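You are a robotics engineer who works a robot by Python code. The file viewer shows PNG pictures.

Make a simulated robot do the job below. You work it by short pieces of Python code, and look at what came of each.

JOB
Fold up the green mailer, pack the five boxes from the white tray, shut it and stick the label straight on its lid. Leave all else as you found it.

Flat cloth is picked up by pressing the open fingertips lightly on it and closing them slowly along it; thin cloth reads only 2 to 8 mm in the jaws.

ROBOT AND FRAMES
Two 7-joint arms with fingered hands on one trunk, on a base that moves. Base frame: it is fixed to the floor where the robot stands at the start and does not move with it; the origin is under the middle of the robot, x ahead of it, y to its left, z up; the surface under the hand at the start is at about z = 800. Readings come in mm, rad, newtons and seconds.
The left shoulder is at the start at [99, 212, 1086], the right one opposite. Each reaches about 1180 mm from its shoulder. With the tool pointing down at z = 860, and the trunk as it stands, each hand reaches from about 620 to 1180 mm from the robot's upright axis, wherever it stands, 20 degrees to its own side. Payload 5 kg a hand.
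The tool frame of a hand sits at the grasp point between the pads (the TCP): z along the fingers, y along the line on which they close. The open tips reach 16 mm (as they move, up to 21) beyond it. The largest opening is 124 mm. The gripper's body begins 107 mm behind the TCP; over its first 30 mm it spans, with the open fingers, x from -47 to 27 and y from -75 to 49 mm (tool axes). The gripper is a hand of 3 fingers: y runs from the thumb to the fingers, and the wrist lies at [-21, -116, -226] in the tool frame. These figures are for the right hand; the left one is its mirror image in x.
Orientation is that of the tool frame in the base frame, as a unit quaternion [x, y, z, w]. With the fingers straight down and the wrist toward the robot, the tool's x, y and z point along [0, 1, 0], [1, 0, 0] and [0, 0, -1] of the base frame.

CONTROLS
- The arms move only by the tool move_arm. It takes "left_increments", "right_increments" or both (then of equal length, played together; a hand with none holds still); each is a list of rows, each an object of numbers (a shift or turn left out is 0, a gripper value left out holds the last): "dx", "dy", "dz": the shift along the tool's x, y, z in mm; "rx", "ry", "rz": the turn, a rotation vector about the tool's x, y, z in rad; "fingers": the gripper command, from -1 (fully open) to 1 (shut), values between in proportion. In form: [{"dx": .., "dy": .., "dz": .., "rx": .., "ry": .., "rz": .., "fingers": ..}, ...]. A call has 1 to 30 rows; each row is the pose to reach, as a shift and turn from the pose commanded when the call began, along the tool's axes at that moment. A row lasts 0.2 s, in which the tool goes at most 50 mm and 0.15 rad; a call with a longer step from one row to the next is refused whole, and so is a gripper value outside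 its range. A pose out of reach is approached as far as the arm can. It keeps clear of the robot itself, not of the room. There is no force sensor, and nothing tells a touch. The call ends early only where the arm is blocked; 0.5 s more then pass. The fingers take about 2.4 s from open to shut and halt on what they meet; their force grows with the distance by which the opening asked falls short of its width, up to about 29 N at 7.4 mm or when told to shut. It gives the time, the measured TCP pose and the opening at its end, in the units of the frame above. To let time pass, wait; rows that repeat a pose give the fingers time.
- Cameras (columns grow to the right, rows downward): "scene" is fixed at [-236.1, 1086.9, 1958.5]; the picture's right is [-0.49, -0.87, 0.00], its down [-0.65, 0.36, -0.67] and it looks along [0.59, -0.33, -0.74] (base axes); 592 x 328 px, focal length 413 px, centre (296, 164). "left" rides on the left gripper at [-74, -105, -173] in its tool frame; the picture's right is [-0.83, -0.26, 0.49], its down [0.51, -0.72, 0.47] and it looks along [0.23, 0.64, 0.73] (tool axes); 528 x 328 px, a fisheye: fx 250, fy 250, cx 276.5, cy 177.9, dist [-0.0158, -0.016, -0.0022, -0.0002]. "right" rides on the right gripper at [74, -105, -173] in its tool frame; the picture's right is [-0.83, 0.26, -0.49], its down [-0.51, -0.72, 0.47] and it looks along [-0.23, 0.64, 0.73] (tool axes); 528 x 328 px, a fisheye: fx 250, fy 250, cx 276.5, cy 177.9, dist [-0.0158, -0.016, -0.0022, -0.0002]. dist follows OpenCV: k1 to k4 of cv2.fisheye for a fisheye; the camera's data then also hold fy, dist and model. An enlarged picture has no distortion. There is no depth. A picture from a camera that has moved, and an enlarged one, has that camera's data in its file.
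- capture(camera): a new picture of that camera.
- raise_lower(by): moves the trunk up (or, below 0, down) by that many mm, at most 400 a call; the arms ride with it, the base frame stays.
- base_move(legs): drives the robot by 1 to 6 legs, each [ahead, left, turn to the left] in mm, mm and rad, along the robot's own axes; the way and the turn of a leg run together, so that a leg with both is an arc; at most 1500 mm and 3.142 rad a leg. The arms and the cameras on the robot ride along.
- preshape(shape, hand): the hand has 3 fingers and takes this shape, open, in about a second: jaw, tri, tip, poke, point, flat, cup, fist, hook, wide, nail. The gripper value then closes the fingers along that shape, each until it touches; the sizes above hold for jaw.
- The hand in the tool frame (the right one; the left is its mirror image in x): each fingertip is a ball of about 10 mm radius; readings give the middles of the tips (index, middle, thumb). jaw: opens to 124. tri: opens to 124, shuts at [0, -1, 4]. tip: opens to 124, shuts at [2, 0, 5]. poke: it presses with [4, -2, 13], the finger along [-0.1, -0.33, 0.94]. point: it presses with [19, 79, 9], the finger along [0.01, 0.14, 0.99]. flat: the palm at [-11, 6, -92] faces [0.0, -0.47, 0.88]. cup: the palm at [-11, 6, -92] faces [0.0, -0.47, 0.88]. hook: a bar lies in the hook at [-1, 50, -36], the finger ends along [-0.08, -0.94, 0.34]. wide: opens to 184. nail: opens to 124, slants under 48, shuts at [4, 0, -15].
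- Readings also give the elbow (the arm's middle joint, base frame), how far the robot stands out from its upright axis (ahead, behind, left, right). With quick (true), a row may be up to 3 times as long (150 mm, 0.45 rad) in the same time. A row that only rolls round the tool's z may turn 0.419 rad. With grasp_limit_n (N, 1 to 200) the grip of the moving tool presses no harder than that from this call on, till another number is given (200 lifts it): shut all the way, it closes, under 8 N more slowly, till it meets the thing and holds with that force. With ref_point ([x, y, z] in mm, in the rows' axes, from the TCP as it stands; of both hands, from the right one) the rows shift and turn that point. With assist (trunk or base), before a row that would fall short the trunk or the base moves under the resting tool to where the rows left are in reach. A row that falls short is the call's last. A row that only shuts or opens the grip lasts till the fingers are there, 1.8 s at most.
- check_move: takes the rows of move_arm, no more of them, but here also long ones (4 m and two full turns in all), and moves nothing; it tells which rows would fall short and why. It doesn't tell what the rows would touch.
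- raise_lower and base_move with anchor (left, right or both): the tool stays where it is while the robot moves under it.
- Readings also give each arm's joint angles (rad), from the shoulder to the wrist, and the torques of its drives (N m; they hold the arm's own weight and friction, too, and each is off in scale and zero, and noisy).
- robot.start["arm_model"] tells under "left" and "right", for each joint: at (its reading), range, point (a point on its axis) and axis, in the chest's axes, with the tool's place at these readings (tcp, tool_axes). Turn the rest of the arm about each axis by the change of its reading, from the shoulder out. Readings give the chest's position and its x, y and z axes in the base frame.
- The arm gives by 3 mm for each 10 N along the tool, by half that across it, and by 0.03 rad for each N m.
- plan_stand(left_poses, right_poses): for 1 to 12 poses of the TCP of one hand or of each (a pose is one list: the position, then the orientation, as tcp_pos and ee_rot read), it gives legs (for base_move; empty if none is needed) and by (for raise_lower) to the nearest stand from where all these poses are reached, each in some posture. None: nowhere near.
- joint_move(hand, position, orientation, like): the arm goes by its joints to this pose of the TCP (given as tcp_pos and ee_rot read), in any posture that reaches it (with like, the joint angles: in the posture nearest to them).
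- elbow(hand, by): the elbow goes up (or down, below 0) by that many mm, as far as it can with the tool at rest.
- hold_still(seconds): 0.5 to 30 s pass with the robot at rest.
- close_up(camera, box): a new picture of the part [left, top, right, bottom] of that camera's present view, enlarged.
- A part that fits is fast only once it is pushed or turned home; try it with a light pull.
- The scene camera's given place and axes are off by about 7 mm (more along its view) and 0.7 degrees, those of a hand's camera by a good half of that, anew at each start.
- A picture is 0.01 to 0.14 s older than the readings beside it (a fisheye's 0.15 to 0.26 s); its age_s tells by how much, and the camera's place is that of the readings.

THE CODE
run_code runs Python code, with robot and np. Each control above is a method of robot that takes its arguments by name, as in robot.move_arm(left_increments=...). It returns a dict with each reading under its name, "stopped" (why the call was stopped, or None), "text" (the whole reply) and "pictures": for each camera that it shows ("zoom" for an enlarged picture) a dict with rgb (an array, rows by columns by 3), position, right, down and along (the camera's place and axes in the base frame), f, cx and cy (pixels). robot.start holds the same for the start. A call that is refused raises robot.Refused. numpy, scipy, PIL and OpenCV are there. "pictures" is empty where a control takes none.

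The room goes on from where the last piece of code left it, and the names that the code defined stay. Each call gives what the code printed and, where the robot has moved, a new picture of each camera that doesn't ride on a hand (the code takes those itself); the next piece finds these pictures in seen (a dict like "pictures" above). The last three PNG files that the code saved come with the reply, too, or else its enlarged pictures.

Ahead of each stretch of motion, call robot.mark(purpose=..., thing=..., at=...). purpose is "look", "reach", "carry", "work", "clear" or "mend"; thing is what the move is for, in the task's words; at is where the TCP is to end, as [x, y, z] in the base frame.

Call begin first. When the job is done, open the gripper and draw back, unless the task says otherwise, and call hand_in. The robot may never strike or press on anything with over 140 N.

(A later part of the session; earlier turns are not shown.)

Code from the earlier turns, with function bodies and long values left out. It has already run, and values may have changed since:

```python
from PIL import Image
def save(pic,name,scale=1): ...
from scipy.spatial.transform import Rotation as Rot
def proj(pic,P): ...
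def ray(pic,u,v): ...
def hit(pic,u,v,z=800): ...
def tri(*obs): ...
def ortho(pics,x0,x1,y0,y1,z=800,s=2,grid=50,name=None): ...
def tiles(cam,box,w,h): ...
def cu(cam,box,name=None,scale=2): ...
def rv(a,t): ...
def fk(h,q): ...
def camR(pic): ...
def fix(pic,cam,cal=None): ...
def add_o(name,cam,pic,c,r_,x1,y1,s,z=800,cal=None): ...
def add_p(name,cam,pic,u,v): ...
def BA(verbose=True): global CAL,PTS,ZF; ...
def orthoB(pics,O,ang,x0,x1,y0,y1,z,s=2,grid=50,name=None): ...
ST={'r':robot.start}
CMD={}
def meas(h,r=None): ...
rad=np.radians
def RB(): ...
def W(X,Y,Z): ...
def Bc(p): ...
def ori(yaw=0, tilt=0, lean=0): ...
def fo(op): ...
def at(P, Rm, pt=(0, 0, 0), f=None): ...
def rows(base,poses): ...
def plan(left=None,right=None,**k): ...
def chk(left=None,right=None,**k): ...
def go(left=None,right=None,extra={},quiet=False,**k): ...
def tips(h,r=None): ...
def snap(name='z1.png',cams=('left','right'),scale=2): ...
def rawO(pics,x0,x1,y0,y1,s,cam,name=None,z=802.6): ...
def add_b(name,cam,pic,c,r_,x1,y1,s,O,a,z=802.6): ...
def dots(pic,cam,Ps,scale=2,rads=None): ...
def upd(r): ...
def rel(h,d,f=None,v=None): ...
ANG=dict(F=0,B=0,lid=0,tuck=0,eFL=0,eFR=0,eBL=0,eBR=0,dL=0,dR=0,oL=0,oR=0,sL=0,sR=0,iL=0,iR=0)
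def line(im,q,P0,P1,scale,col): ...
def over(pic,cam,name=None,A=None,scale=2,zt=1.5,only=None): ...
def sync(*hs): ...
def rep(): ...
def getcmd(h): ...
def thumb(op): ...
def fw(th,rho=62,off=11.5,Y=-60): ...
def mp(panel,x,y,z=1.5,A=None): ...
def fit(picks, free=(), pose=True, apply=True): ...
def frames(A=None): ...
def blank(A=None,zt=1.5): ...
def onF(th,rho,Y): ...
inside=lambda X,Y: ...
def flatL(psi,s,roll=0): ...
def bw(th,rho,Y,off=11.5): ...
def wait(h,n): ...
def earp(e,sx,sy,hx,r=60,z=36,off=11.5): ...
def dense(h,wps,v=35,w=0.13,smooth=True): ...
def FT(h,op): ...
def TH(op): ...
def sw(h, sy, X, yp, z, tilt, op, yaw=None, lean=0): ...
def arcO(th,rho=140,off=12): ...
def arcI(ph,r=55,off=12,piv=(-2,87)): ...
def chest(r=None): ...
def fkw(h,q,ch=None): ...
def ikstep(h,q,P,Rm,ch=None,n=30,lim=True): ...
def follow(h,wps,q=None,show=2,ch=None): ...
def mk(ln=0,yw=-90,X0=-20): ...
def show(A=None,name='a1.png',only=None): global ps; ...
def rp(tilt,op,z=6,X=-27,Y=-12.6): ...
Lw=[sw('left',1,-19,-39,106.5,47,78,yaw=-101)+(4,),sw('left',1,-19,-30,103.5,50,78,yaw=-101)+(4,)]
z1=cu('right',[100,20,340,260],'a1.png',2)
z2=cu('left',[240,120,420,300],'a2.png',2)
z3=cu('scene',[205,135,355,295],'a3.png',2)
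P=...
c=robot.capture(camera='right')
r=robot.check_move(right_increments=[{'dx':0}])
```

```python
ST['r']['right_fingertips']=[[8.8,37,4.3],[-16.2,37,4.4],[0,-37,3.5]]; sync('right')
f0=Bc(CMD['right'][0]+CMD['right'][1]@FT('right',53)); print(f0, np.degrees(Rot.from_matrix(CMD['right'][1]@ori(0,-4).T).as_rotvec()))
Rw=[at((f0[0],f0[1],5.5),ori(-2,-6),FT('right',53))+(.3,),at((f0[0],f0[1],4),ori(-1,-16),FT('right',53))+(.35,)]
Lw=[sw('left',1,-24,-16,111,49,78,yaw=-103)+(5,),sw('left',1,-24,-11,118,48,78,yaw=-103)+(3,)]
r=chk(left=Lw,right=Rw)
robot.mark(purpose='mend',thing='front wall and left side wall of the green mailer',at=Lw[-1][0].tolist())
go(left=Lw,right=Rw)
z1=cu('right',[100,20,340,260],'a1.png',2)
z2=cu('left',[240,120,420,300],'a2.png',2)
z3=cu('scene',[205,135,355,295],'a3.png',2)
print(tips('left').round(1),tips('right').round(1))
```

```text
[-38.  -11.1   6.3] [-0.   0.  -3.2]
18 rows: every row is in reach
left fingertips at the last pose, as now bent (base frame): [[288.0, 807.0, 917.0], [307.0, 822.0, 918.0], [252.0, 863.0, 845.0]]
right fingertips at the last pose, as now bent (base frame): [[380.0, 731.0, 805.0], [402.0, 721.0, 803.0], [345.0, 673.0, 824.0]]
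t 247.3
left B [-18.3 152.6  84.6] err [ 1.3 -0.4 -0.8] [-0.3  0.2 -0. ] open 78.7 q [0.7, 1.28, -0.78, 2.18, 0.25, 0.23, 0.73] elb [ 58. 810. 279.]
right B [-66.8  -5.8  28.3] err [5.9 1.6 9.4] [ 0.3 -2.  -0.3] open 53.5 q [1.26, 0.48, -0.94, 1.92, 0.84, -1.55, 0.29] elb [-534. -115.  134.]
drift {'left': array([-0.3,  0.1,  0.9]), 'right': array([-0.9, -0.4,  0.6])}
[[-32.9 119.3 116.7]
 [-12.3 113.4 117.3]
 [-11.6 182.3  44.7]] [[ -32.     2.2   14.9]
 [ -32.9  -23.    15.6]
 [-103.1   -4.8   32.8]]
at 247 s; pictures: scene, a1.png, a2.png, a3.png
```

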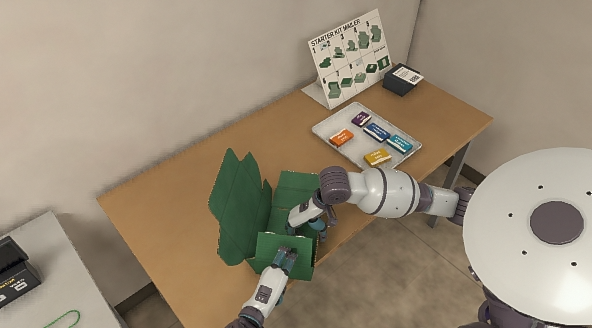

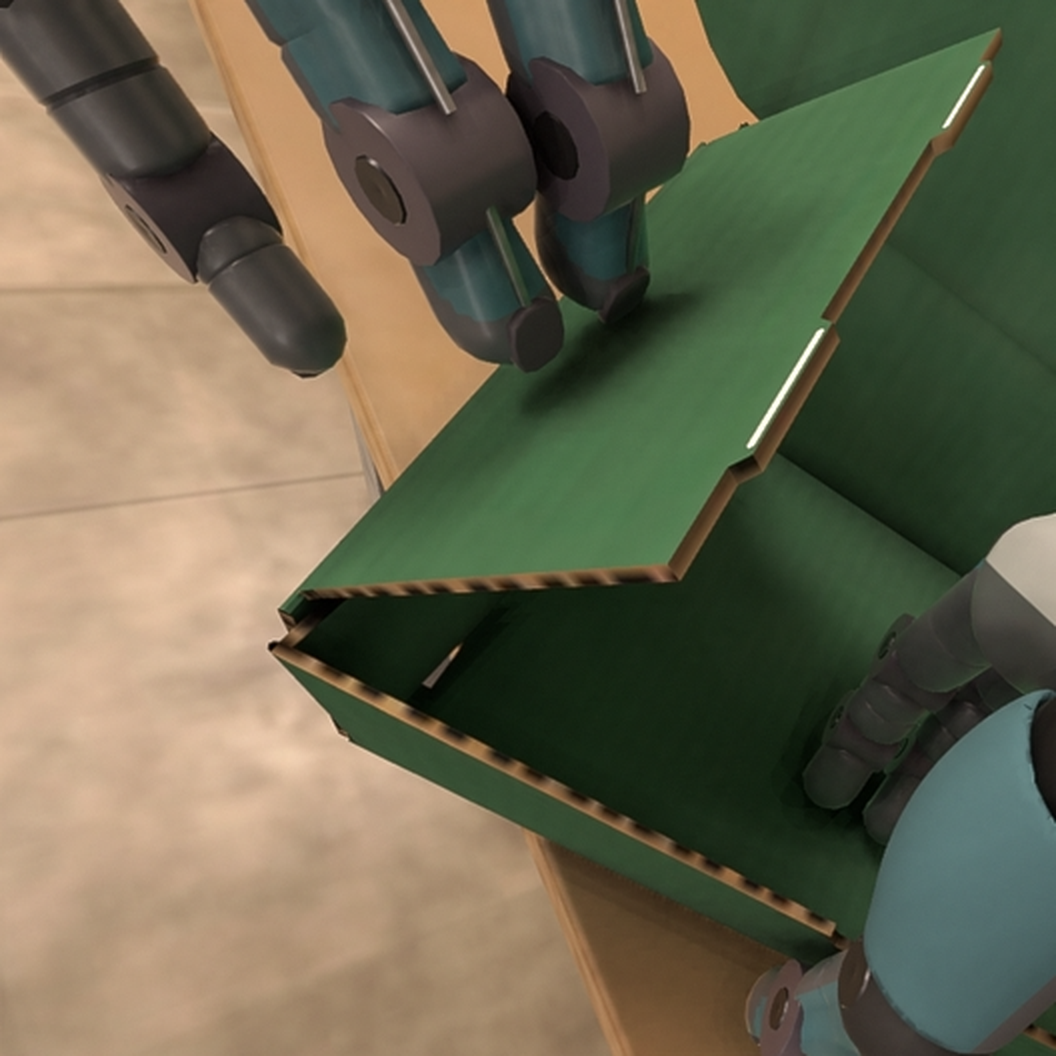

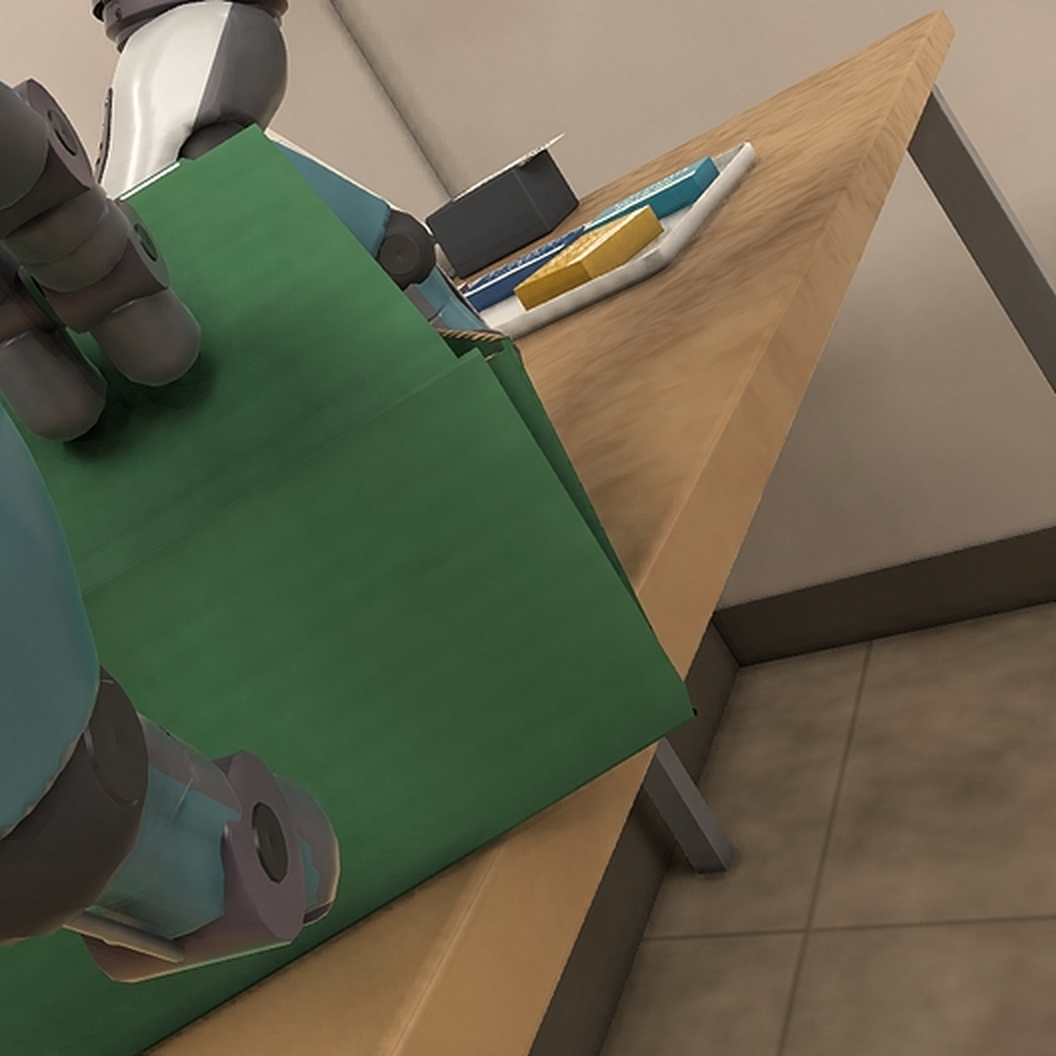

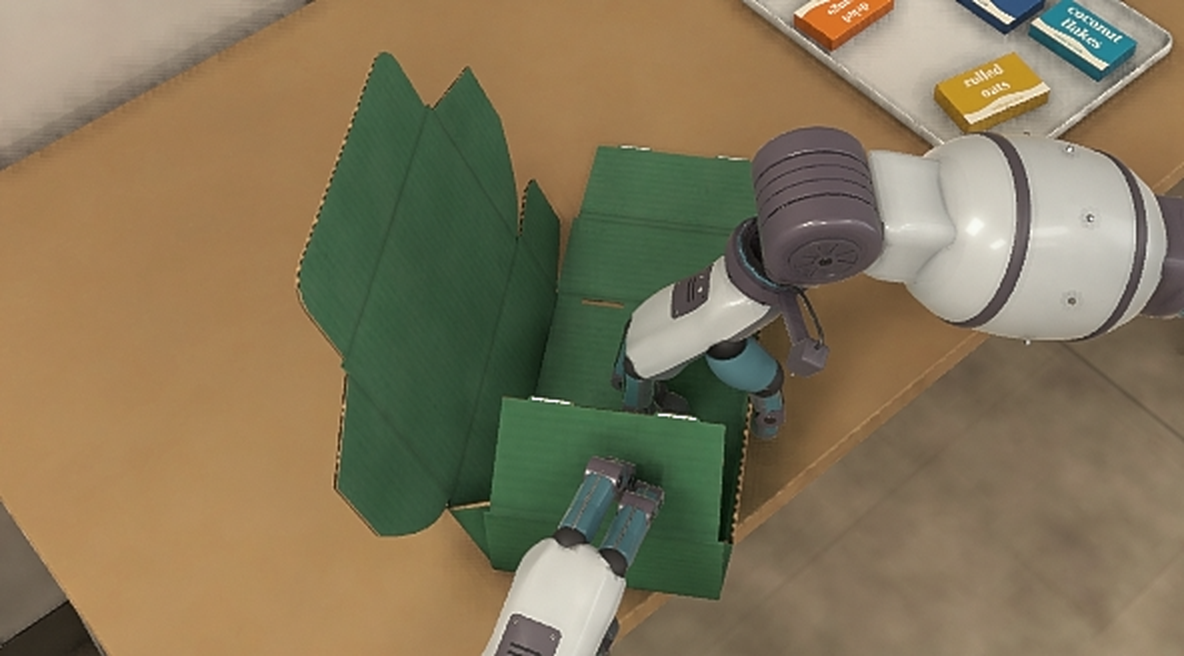

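```python
P=[(z2,'left',2,477,349,'oL',-86,210,0),(z2,'left',2,255,124,'iL',-79,296,0),(z2,'left',2,511,340,'F',-165.5,125.5,1.5),(z2,'left',2,695,714,'base',-86,128,0),
(z1,'right',2,676,574,'iL',-79,296,1.5),(z1,'right',2,999,34,'iL',79,296,1.5),(z1,'right',2,285,615,'oL',-86,210,1.5),(z1,'right',2,272,648,'F',-165.5,125.5,0),(z1,'right',2,307,596,'iL',-81.5,216.5,1.5),(z1,'right',2,348,739,'base',-86,128,0),
(z3,'scene',2,503,398,'iL',79,296,0),(z3,'scene',2,724,424,'iL',-79,296,0),(z3,'scene',2,449,510,'B',166,125.5,1.5),(z3,'scene',2,343,366,'lid',330.5,118,1.5),(z3,'scene',2,431,107,'lid',330.5,-118,1.5),(z3,'scene',2,598,146,'iR',79,-296,3),
(z3,'scene',2,492,569,'base',86,128,0),(z3,'scene',2,719,599,'base',-86,128,0),(z3,'scene',2,484,512,'oL',86,210,0),(z3,'scene',2,733,545,'F',-165.5,125.5,0)]
ANG.update(oL=90,sL=25,iL=25,eFL=95,eBL=95)
fit(P,free=('oL','sL','iL','F','B','lid'))
over(z1,'right','a1.png',only=['oL','sL','iL','eFL','eBL','F','base','slotL-1'])
z4=cu('right',[135,140,225,215],'a2.png',2)
print(tips('left').round(1),tips('right').round(1))
```

```text
shift [-0.1  0.4 -0.1] {'oL': 90.9, 'sL': 14.7, 'iL': 26.4, 'F': 84.9, 'B': 70.8, 'lid': -1.2} res [0.9 1.7 1.5 1.8 0.2 2.  1.3 0.6 2.6 1.8 1.  1.7 0.7 1.5 0.8 0.5 0.8 1.7 1.6 0.3]
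pose [404.5 763.6 800. ] 52.940558668383176
[[-32.9 118.8 116.7]
 [-12.3 112.9 117.3]
 [-11.7 181.8  44.7]] [[ -31.9    1.7   14.9]
 [ -32.7  -23.5   15.6]
 [-102.9   -5.4   32.8]]
at 247 s; pictures: a1.png, a2.png
```

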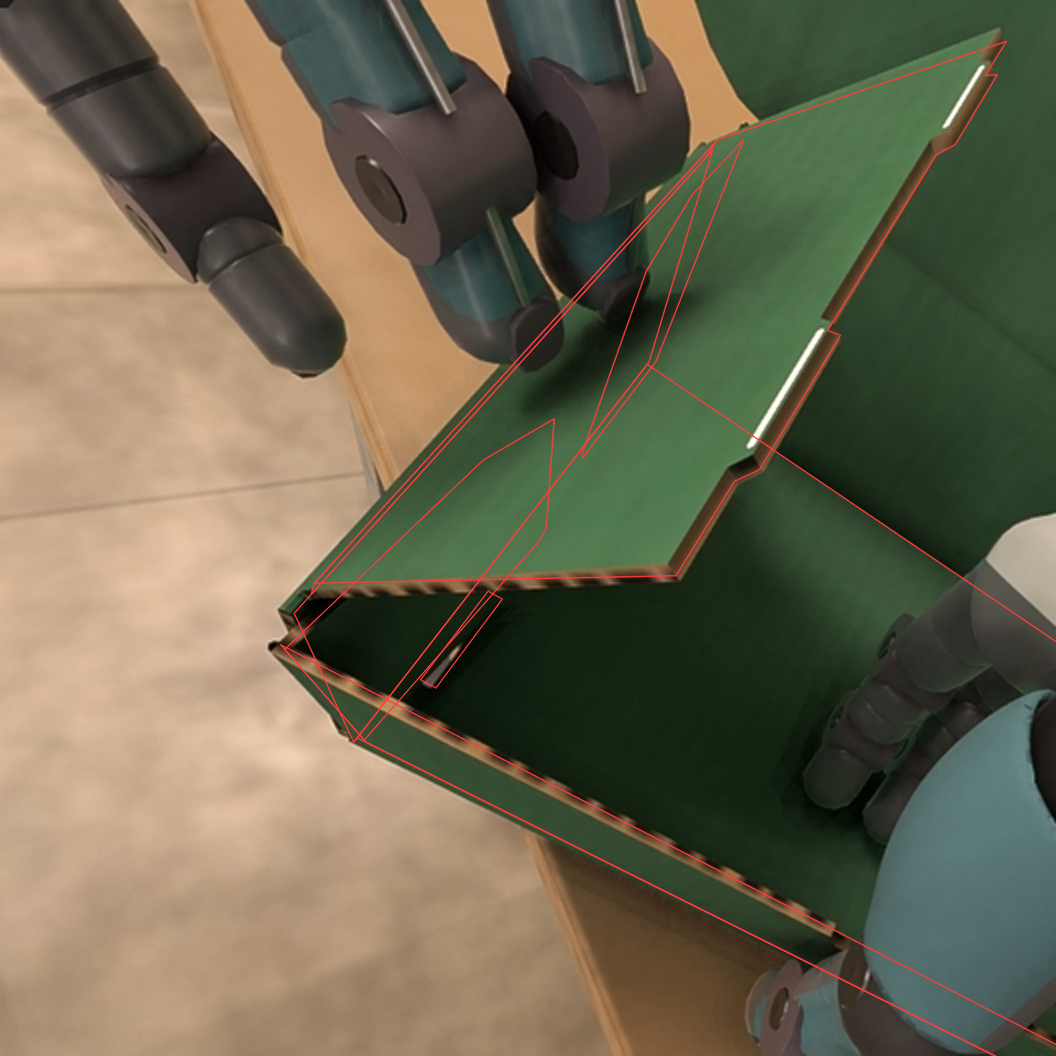

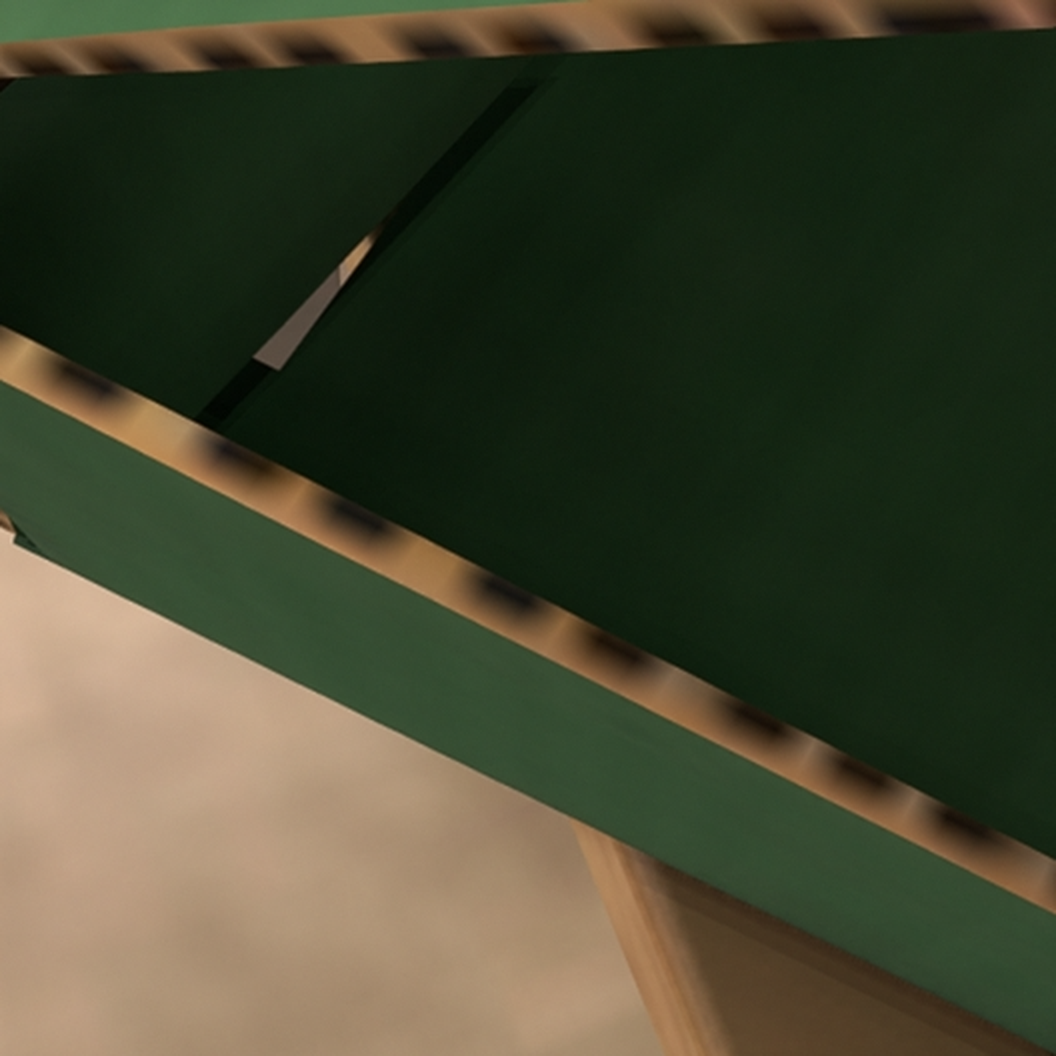

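```python
def tipI(ph,r):
    t=rad(ph); off=12+5*np.sin(t/2); return np.array([-1-r*np.sin(t)+off*np.cos(t),83.5+r*np.cos(t)+off*np.sin(t)])
def jawI(h,sy,X,ph,r,th=(13,38),yaw=None,lean=0):
    p=tipI(ph,r); d=p-np.array(th); op=np.linalg.norm(d)-20.5; tl=np.degrees(np.arctan2(d[1],-d[0]))
    return sw(h,sy,X,p[0],p[1],tl,op,yaw=yaw,lean=lean)
f0=Bc(CMD['right'][0]+CMD['right'][1]@FT('right',53))
Rw=[at((f0[0]+1,f0[1],f0[2]),ori(-1,-18.5),FT('right',53))+(.5,),]
Lw=[sw('left',1,-22,*tipI(45,44),46,78,yaw=-103)+(7,),sw('left',1,-20,*tipI(60,50),44,78,yaw=-102)+(9,),sw('left',1,-18,*tipI(75,52),43,76,yaw=-101)+(9,),
    jawI('left',1,-16,90,53,th=(16,38),yaw=-101)+(9,),jawI('left',1,-14,110,52,yaw=-100)+(9,)]
Le=[jawI('left',1,-12,135,50,yaw=-96),jawI('left',1,-10,160,48,yaw=-92),jawI('left',1,-10,180,47,yaw=-90)]
r=chk(left=Lw+Le); q=follow('left',Lw+Le)
if 'every row' in r['text']:
    robot.mark(purpose='work',thing='left inner wall of the green mailer',at=Lw[-1][0].tolist())
    go(left=Lw[:1],right=Rw,quiet=True)
    go(left=Lw[1:])
    z1=cu('right',[100,20,340,260],'a1.png',2)
    z2=cu('left',[240,120,420,300],'a2.png',2)
    z3=cu('scene',[205,135,355,295],'a3.png',2)
    print(tips('left').round(1),tips('right').round(1))
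```

```text
13 rows: every row is in reach
left fingertips at the last pose, as now bent (base frame): [[330.0, 793.0, 834.0], [345.0, 811.0, 835.0], [257.0, 858.0, 840.0]]
1 [ 0.8  1.3 -0.8  2.2  0.2  0.2  0.8] 0.0 elb [ 62. 805. 286.]
3 [ 0.9  1.3 -1.   2.2  0.2  0.1  0.8] 0.0 elb [ 74. 789. 290.]
5 [ 1.   1.2 -1.   2.2  0.2  0.1  0.9] 0.0 elb [ 80. 775. 283.]
7 [ 1.3  1.2 -1.4  2.2  0.1 -0.   1. ] 0.0 elb [106. 747. 317.]
9 [ 1.9  1.2 -1.9  2.2  0.4 -0.3  0.9] 0.0 elb [140. 695. 388.]
11 [ 2.1  1.1 -2.1  2.2  0.6 -0.5  0.8] 0.0 elb [155. 648. 429.]
13 [ 2.2  1.  -2.2  2.2  0.9 -0.6  0.8] 0.0 elb [163. 596. 467.]
t 251.0
left B [-12.1 109.   68.5] err [-1.2 -0.1  5.8] [-1.3  0.1 -0.3] open 59.9 q [1.52, 1.25, -1.56, 2.19, 0.22, -0.08, 0.94] elb [116. 733. 339.]
right B [-68.3  -7.2  29.4] err [2.7 0.9 9.2] [ 0.1 -1.8 -0.3] open 52.4 q [1.29, 0.46, -0.95, 1.89, 0.86, -1.59, 0.29] elb [-527. -120.  142.]
drift {'left': array([ 0.3,  0. , -0.6]), 'right': array([-0. , -0.1, -0.2])}
[[-27.3  74.6  86.8]
 [ -2.6  68.2  88.1]
 [ -6.7 136.6  44.6]] [[ -35.9    1.6   14.8]
 [ -35.   -24.5   15.2]
 [-104.3   -6.2   35.6]]
at 251 s; pictures: scene, a1.png, a2.png, a3.png
```

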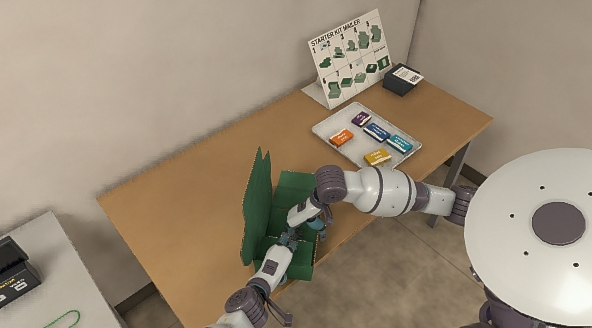

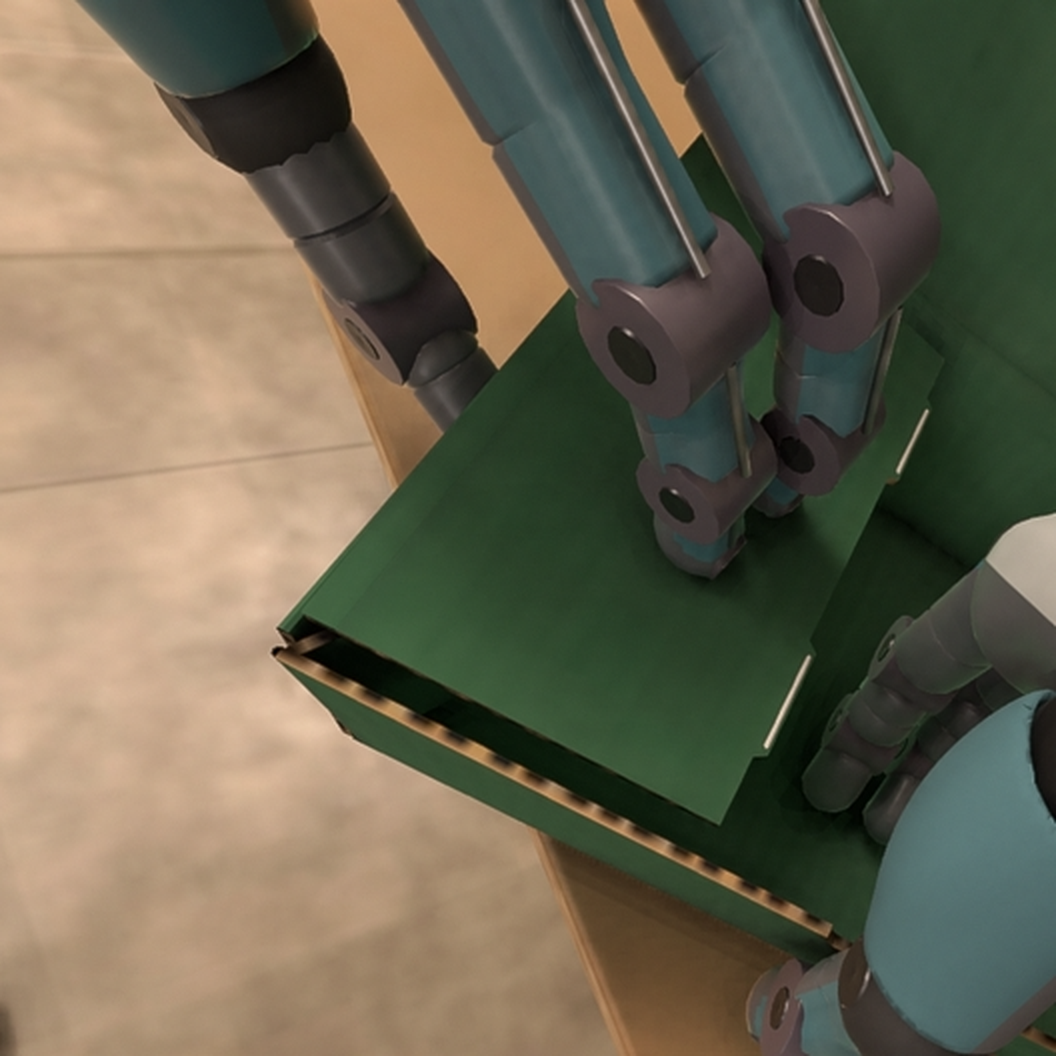

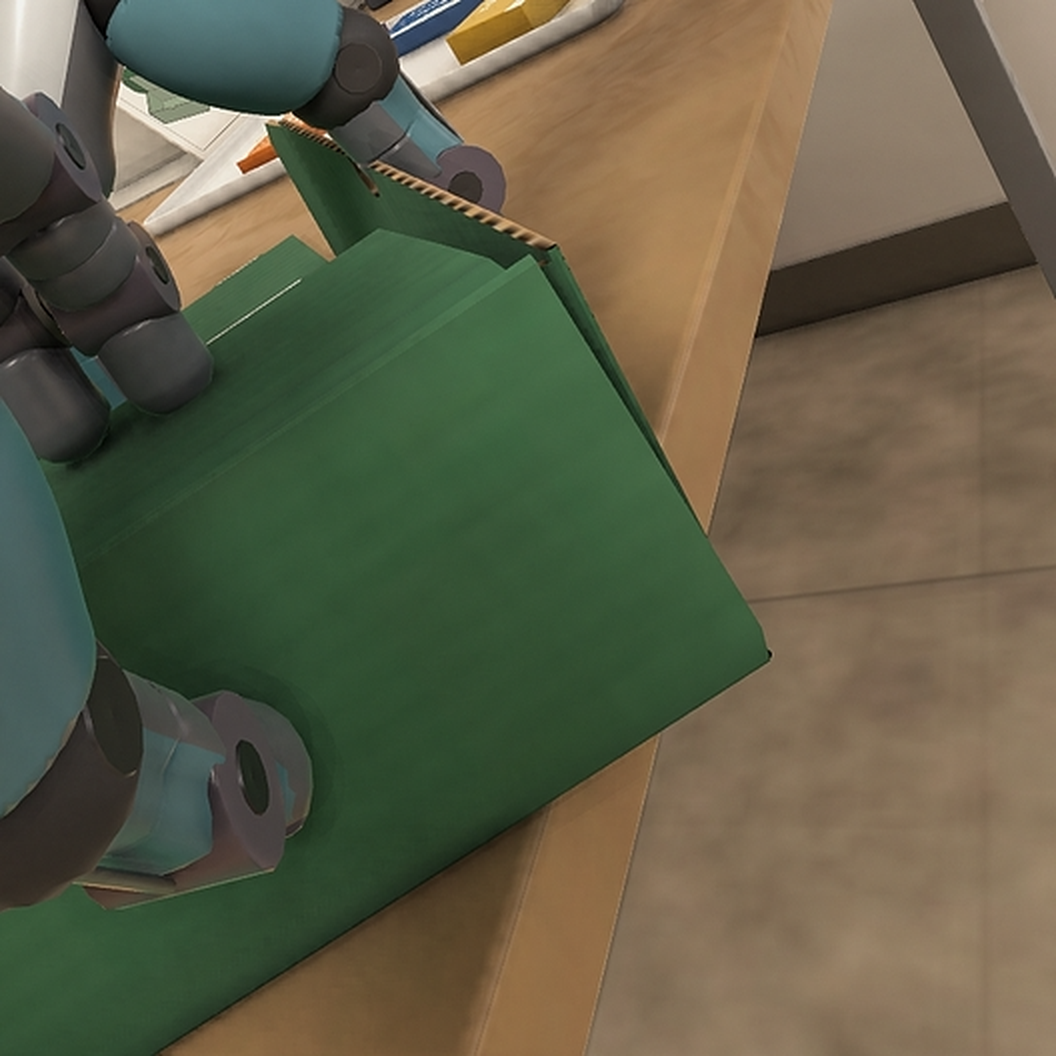

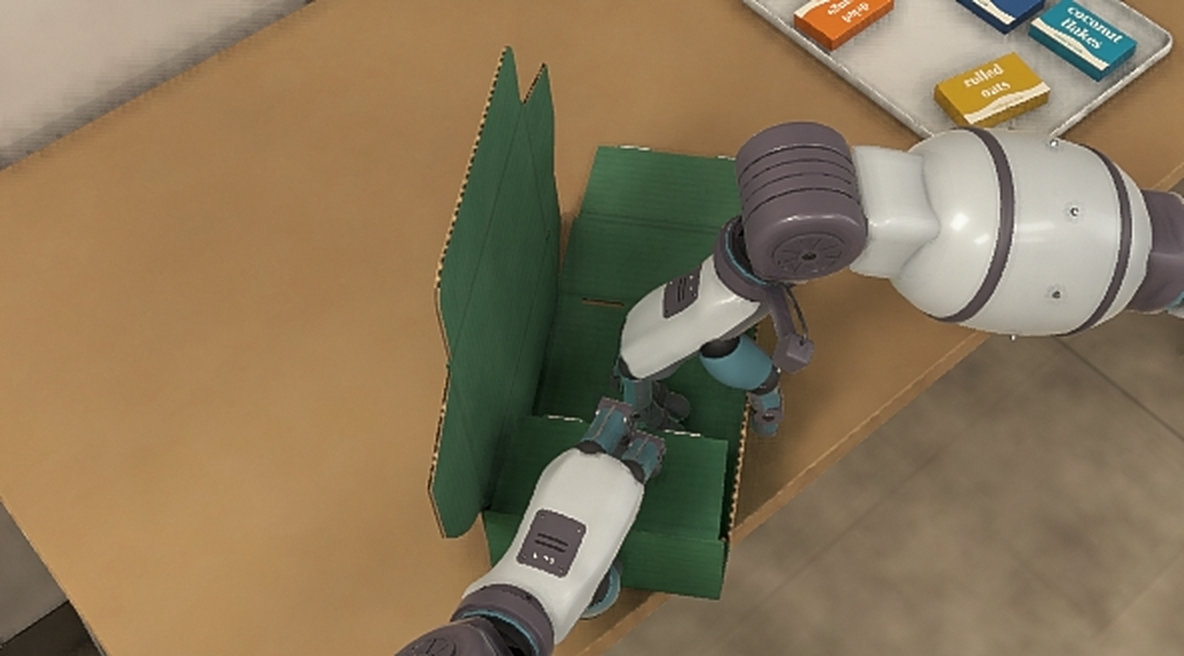

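```python
P=[(z2,'left',2,533,256,'oL',-86,210,0),(z2,'left',2,381,229,'iL',-79,296,0),(z2,'left',2,556,246,'F',-165.5,125.5,0),(z2,'left',2,771,657,'base',-86,128,0),
(z1,'right',2,721,824,'iL',-79,296,0),(z1,'right',2,944,359,'iL',79,296,0),(z1,'right',2,279,629,'oL',-86,210,0),(z1,'right',2,273,654,'F',-165.5,125.5,0),(z1,'right',2,304,616,'iL',-81.5,216.5,0),(z1,'right',2,346,735,'base',-86,128,0),
(z3,'scene',2,727,440,'iL',-79,296,0),(z3,'scene',2,449,362,'lid',330.5,118,1.5),(z3,'scene',2,523,103,'lid',330.5,-118,1.5),(z3,'scene',2,598,146,'iR',79,-296,3),
(z3,'scene',2,492,569,'base',86,128,0),(z3,'scene',2,719,599,'base',-86,128,0),(z3,'scene',2,484,510,'oL',86,210,0),(z3,'scene',2,731,540,'F',-165.5,125.5,0)]
ANG.update(oL=92,sL=50,iL=50,eFL=105,eBL=95,B=88,lid=0)
fit(P,free=('oL','sL','iL','F','B'))
z4=cu('right',[140,140,220,215],None,2)
im=np.clip((z4['rgb']/255.)**0.5*255,0,255).astype(np.uint8); Image.fromarray(im).resize((1056,1056),Image.LANCZOS).save('a2.png')
z4b=dict(z4); z4b['rgb']=im
over(z4b,'right','a1.png',only=['oL','sL','iL','eFL','F','base','slotL-1'])
print(tips('left').round(1),tips('right').round(1))
```

```text
shift [-0.3 -0.9 -0.1] {'oL': 91.5, 'sL': 38.6, 'iL': 59.1, 'F': 86.8, 'B': 86.9} res [0.9 1.8 1.1 1.6 0.9 1.3 1.6 1.7 4.3 4.2 3.  3.7 0.4 1.  0.5 1.3 1.1 2.4]
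pose [405.  762.8 800. ] 52.89042686374655
[[-27.1  75.4  86.8]
 [ -2.3  69.1  88.1]
 [ -6.5 137.5  44.6]] [[ -35.6    2.4   14.8]
 [ -34.7  -23.7   15.2]
 [-104.    -5.4   35.6]]
at 251 s; pictures: a2.png, a1.png
```

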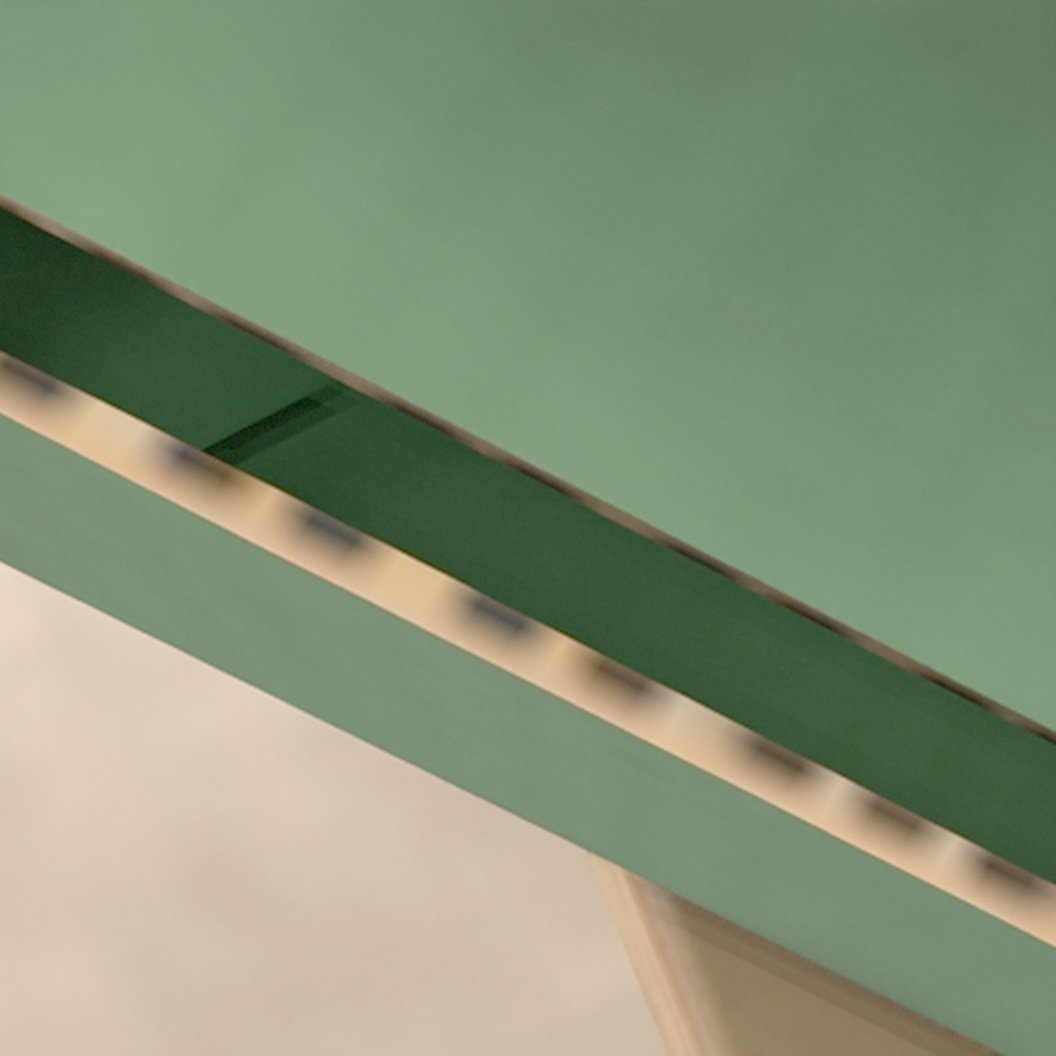

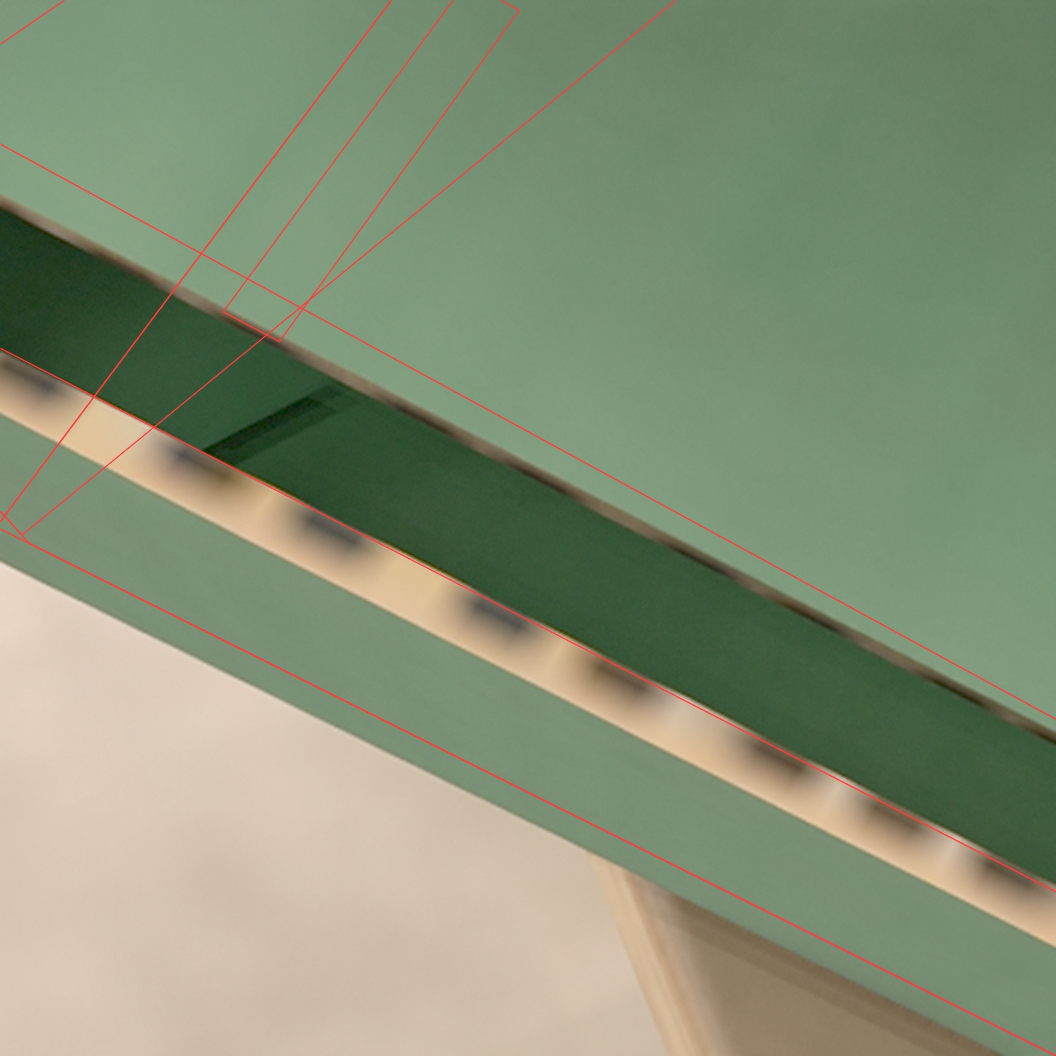

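```python
def jawP(h,sy,X,p,th,yaw=None,lean=0):
    p=np.array(p,float); d=p-np.array(th); op=np.linalg.norm(d)-20.5; tl=np.degrees(np.arctan2(d[1],-d[0]))
    return sw(h,sy,X,p[0],p[1],tl,op,yaw=yaw,lean=lean)
print(Bc(CMD['left'][0]+CMD['left'][1]@FT('left',59)),Bc(CMD['left'][0]+CMD['left'][1]@TH(59)))
Lw=[jawP('left',1,-14,(-47,79),(19.5,37),yaw=-99)+(4,),jawP('left',1,-13,(-44,69),(19,37),yaw=-97)+(5,),jawP('left',1,-12,(-39,57),(17,37),yaw=-95)+(6,)]
r=chk(left=Lw)
robot.mark(purpose='work',thing='left inner wall of the green mailer',at=Lw[-1][0].tolist())
go(left=Lw)
z1=cu('right',[100,20,340,260],'a1.png',2)
z2=cu('left',[240,120,420,300],'a2.png',2)
print(tips('left').round(1),tips('right').round(1))
```

```text
[-13.4  74.   79.9] [ -5.1 141.4  38.5]
4 rows: every row is in reach
left fingertips at the last pose, as now bent (base frame): [[326.0, 791.0, 860.0], [345.0, 807.0, 861.0], [278.0, 846.0, 835.0]]
t 252.3
left B [-16.7 118.3  71.8] err [-4.5 -0.1 20.3] [-3.8  0.4 -0.4] open 63.2 q [1.74, 1.24, -1.74, 2.26, 0.51, -0.31, 0.77] elb [131. 718. 364.]
right B [-68.2  -6.2  29.3] err [3.  0.9 9.3] [ 0.1 -1.6 -0.3] open 52.9 q [1.29, 0.46, -0.95, 1.89, 0.86, -1.59, 0.29] elb [-526. -119.  142.]
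drift {'left': array([ 0.8, -0. ,  0.3]), 'right': array([-0.6,  0.2, -0.1])}
[[-30.   75.5  86.7]
 [ -5.7  69.8  86. ]
 [-14.8 146.2  56.4]] [[ -33.5    1.2   15.1]
 [ -35.   -23.5   15. ]
 [-104.2   -5.2   35.6]]
at 256 s; pictures: scene, a1.png, a2.png
```

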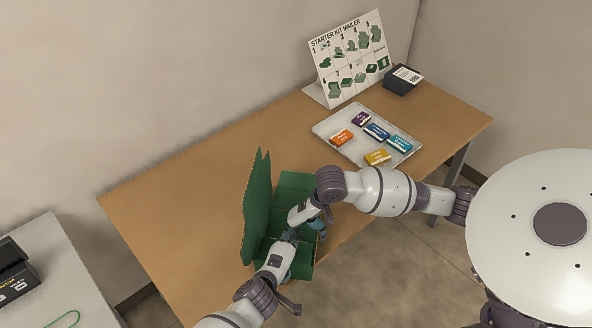

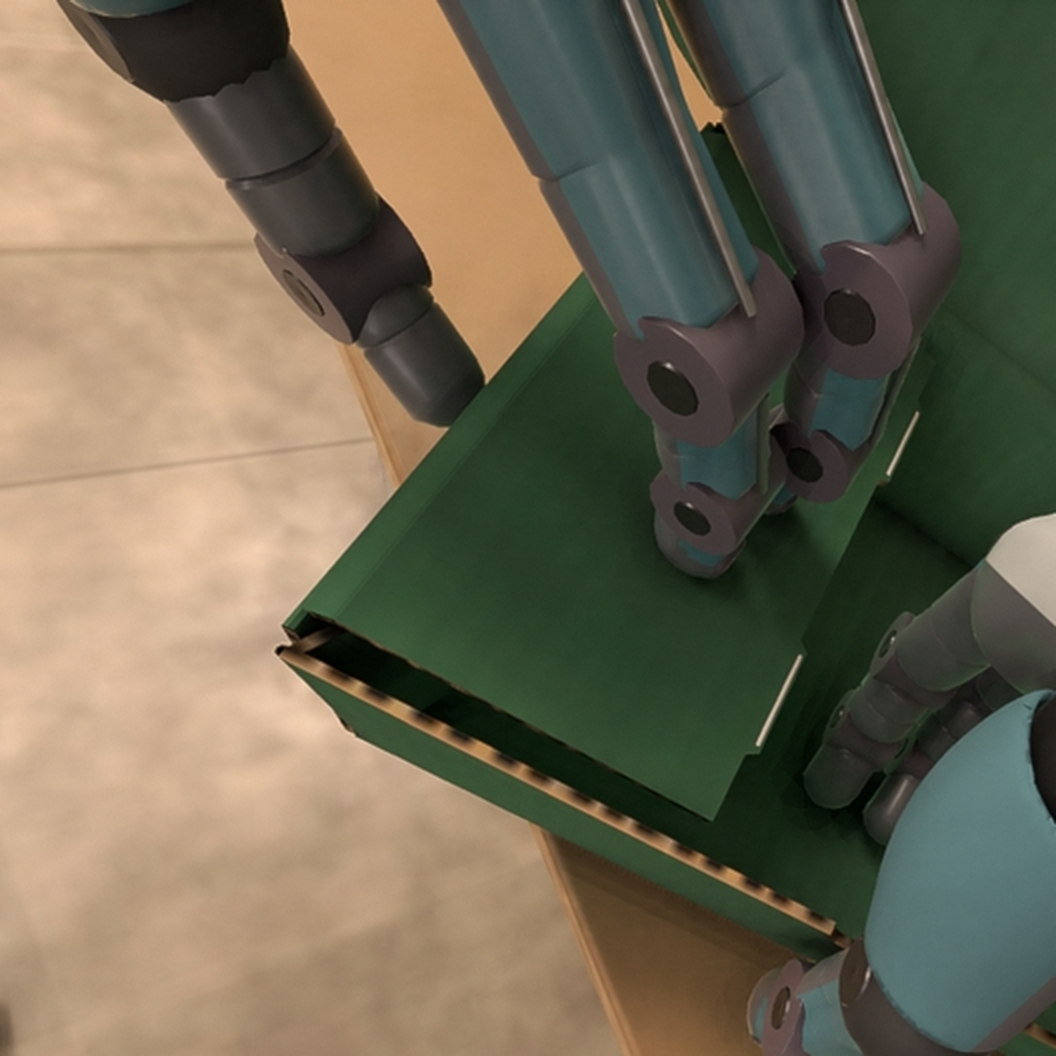

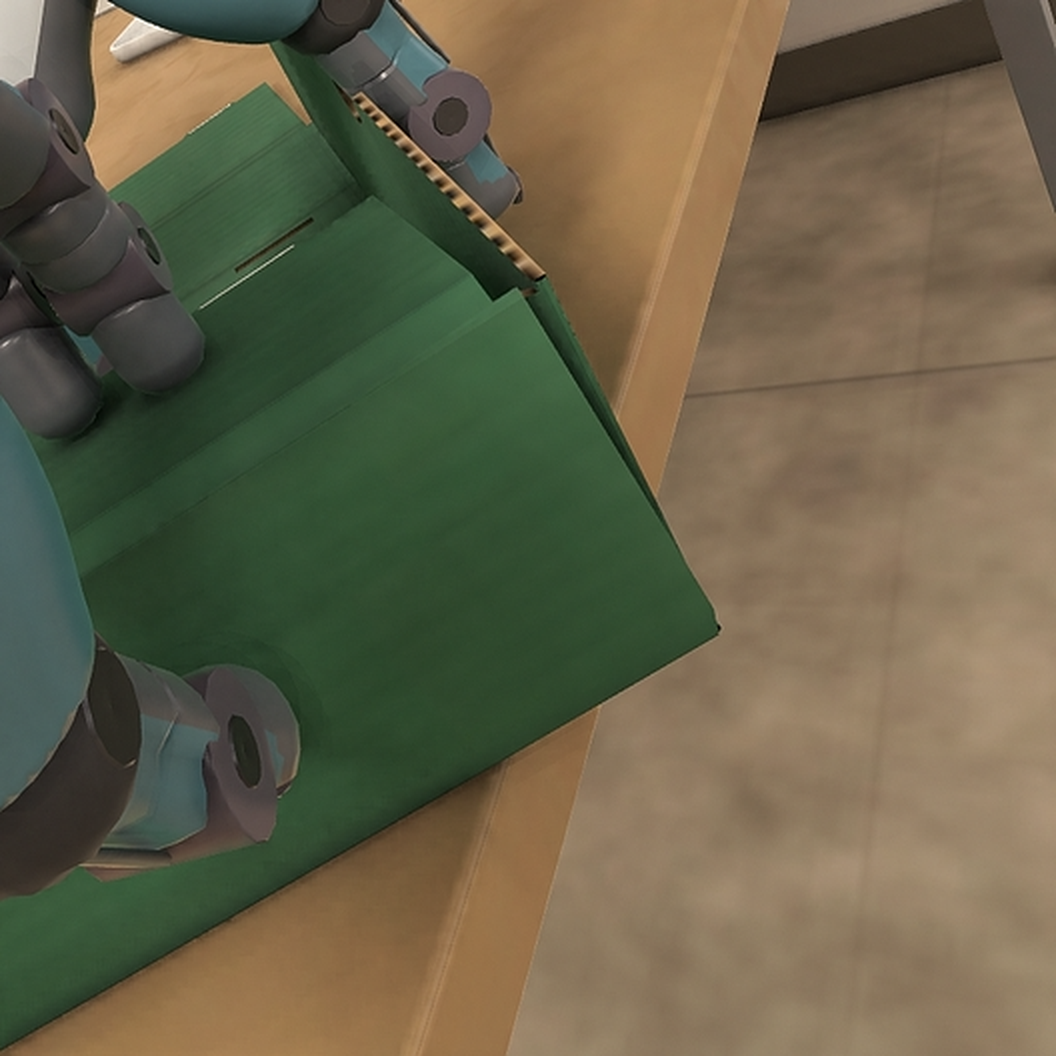

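```python
Lw=[sw('left',1,-15,-44,78,30,58,yaw=-97)+(10,),sw('left',1,-16,-45,96,39,66,yaw=-99)+(7,),sw('left',1,-16,-44,103,42,66,yaw=-99)+(4,)]
r=chk(left=Lw)
robot.mark(purpose='mend',thing='left inner wall of the green mailer',at=Lw[-1][0].tolist())
go(left=Lw)
z1=cu('right',[100,20,340,260],'a1.png',2)
z2=cu('left',[240,120,420,300],'a2.png',2)
z3=cu('scene',[205,135,355,295],'a3.png',2)
print(tips('left').round(1),tips('right').round(1))
```

```text
5 rows: every row is in reach
left fingertips at the last pose, as now bent (base frame): [[320.0, 790.0, 905.0], [341.0, 805.0, 906.0], [286.0, 838.0, 854.0]]
t 260.8
left B [-16.1 119.7  77.4] err [-1.2  1.3 -0.2] [ 0.  -0.2 -0.2] open 65.1 q [0.94, 1.24, -0.98, 2.2, 0.02, 0.02, 1.0] elb [ 76. 779. 273.]
right B [-67.6  -5.   28.3] err [3.  2.1 8.2] [ 0.  -1.8 -0.1] open 52.3 q [1.29, 0.46, -0.95, 1.89, 0.86, -1.59, 0.29] elb [-523. -115.  144.]
drift {'left': array([-1. , -0.7,  0.1]), 'right': array([ 0.6, -0. ,  0.1])}
[[-30.   87.1 101.6]
 [ -5.9  81.2 102. ]
 [-10.4 149.6  45.8]] [[ -35.2    3.3   13.9]
 [ -34.3  -22.2   14.1]
 [-103.7   -4.1   34.5]]
at 261 s; pictures: scene, a1.png, a2.png, a3.png
```

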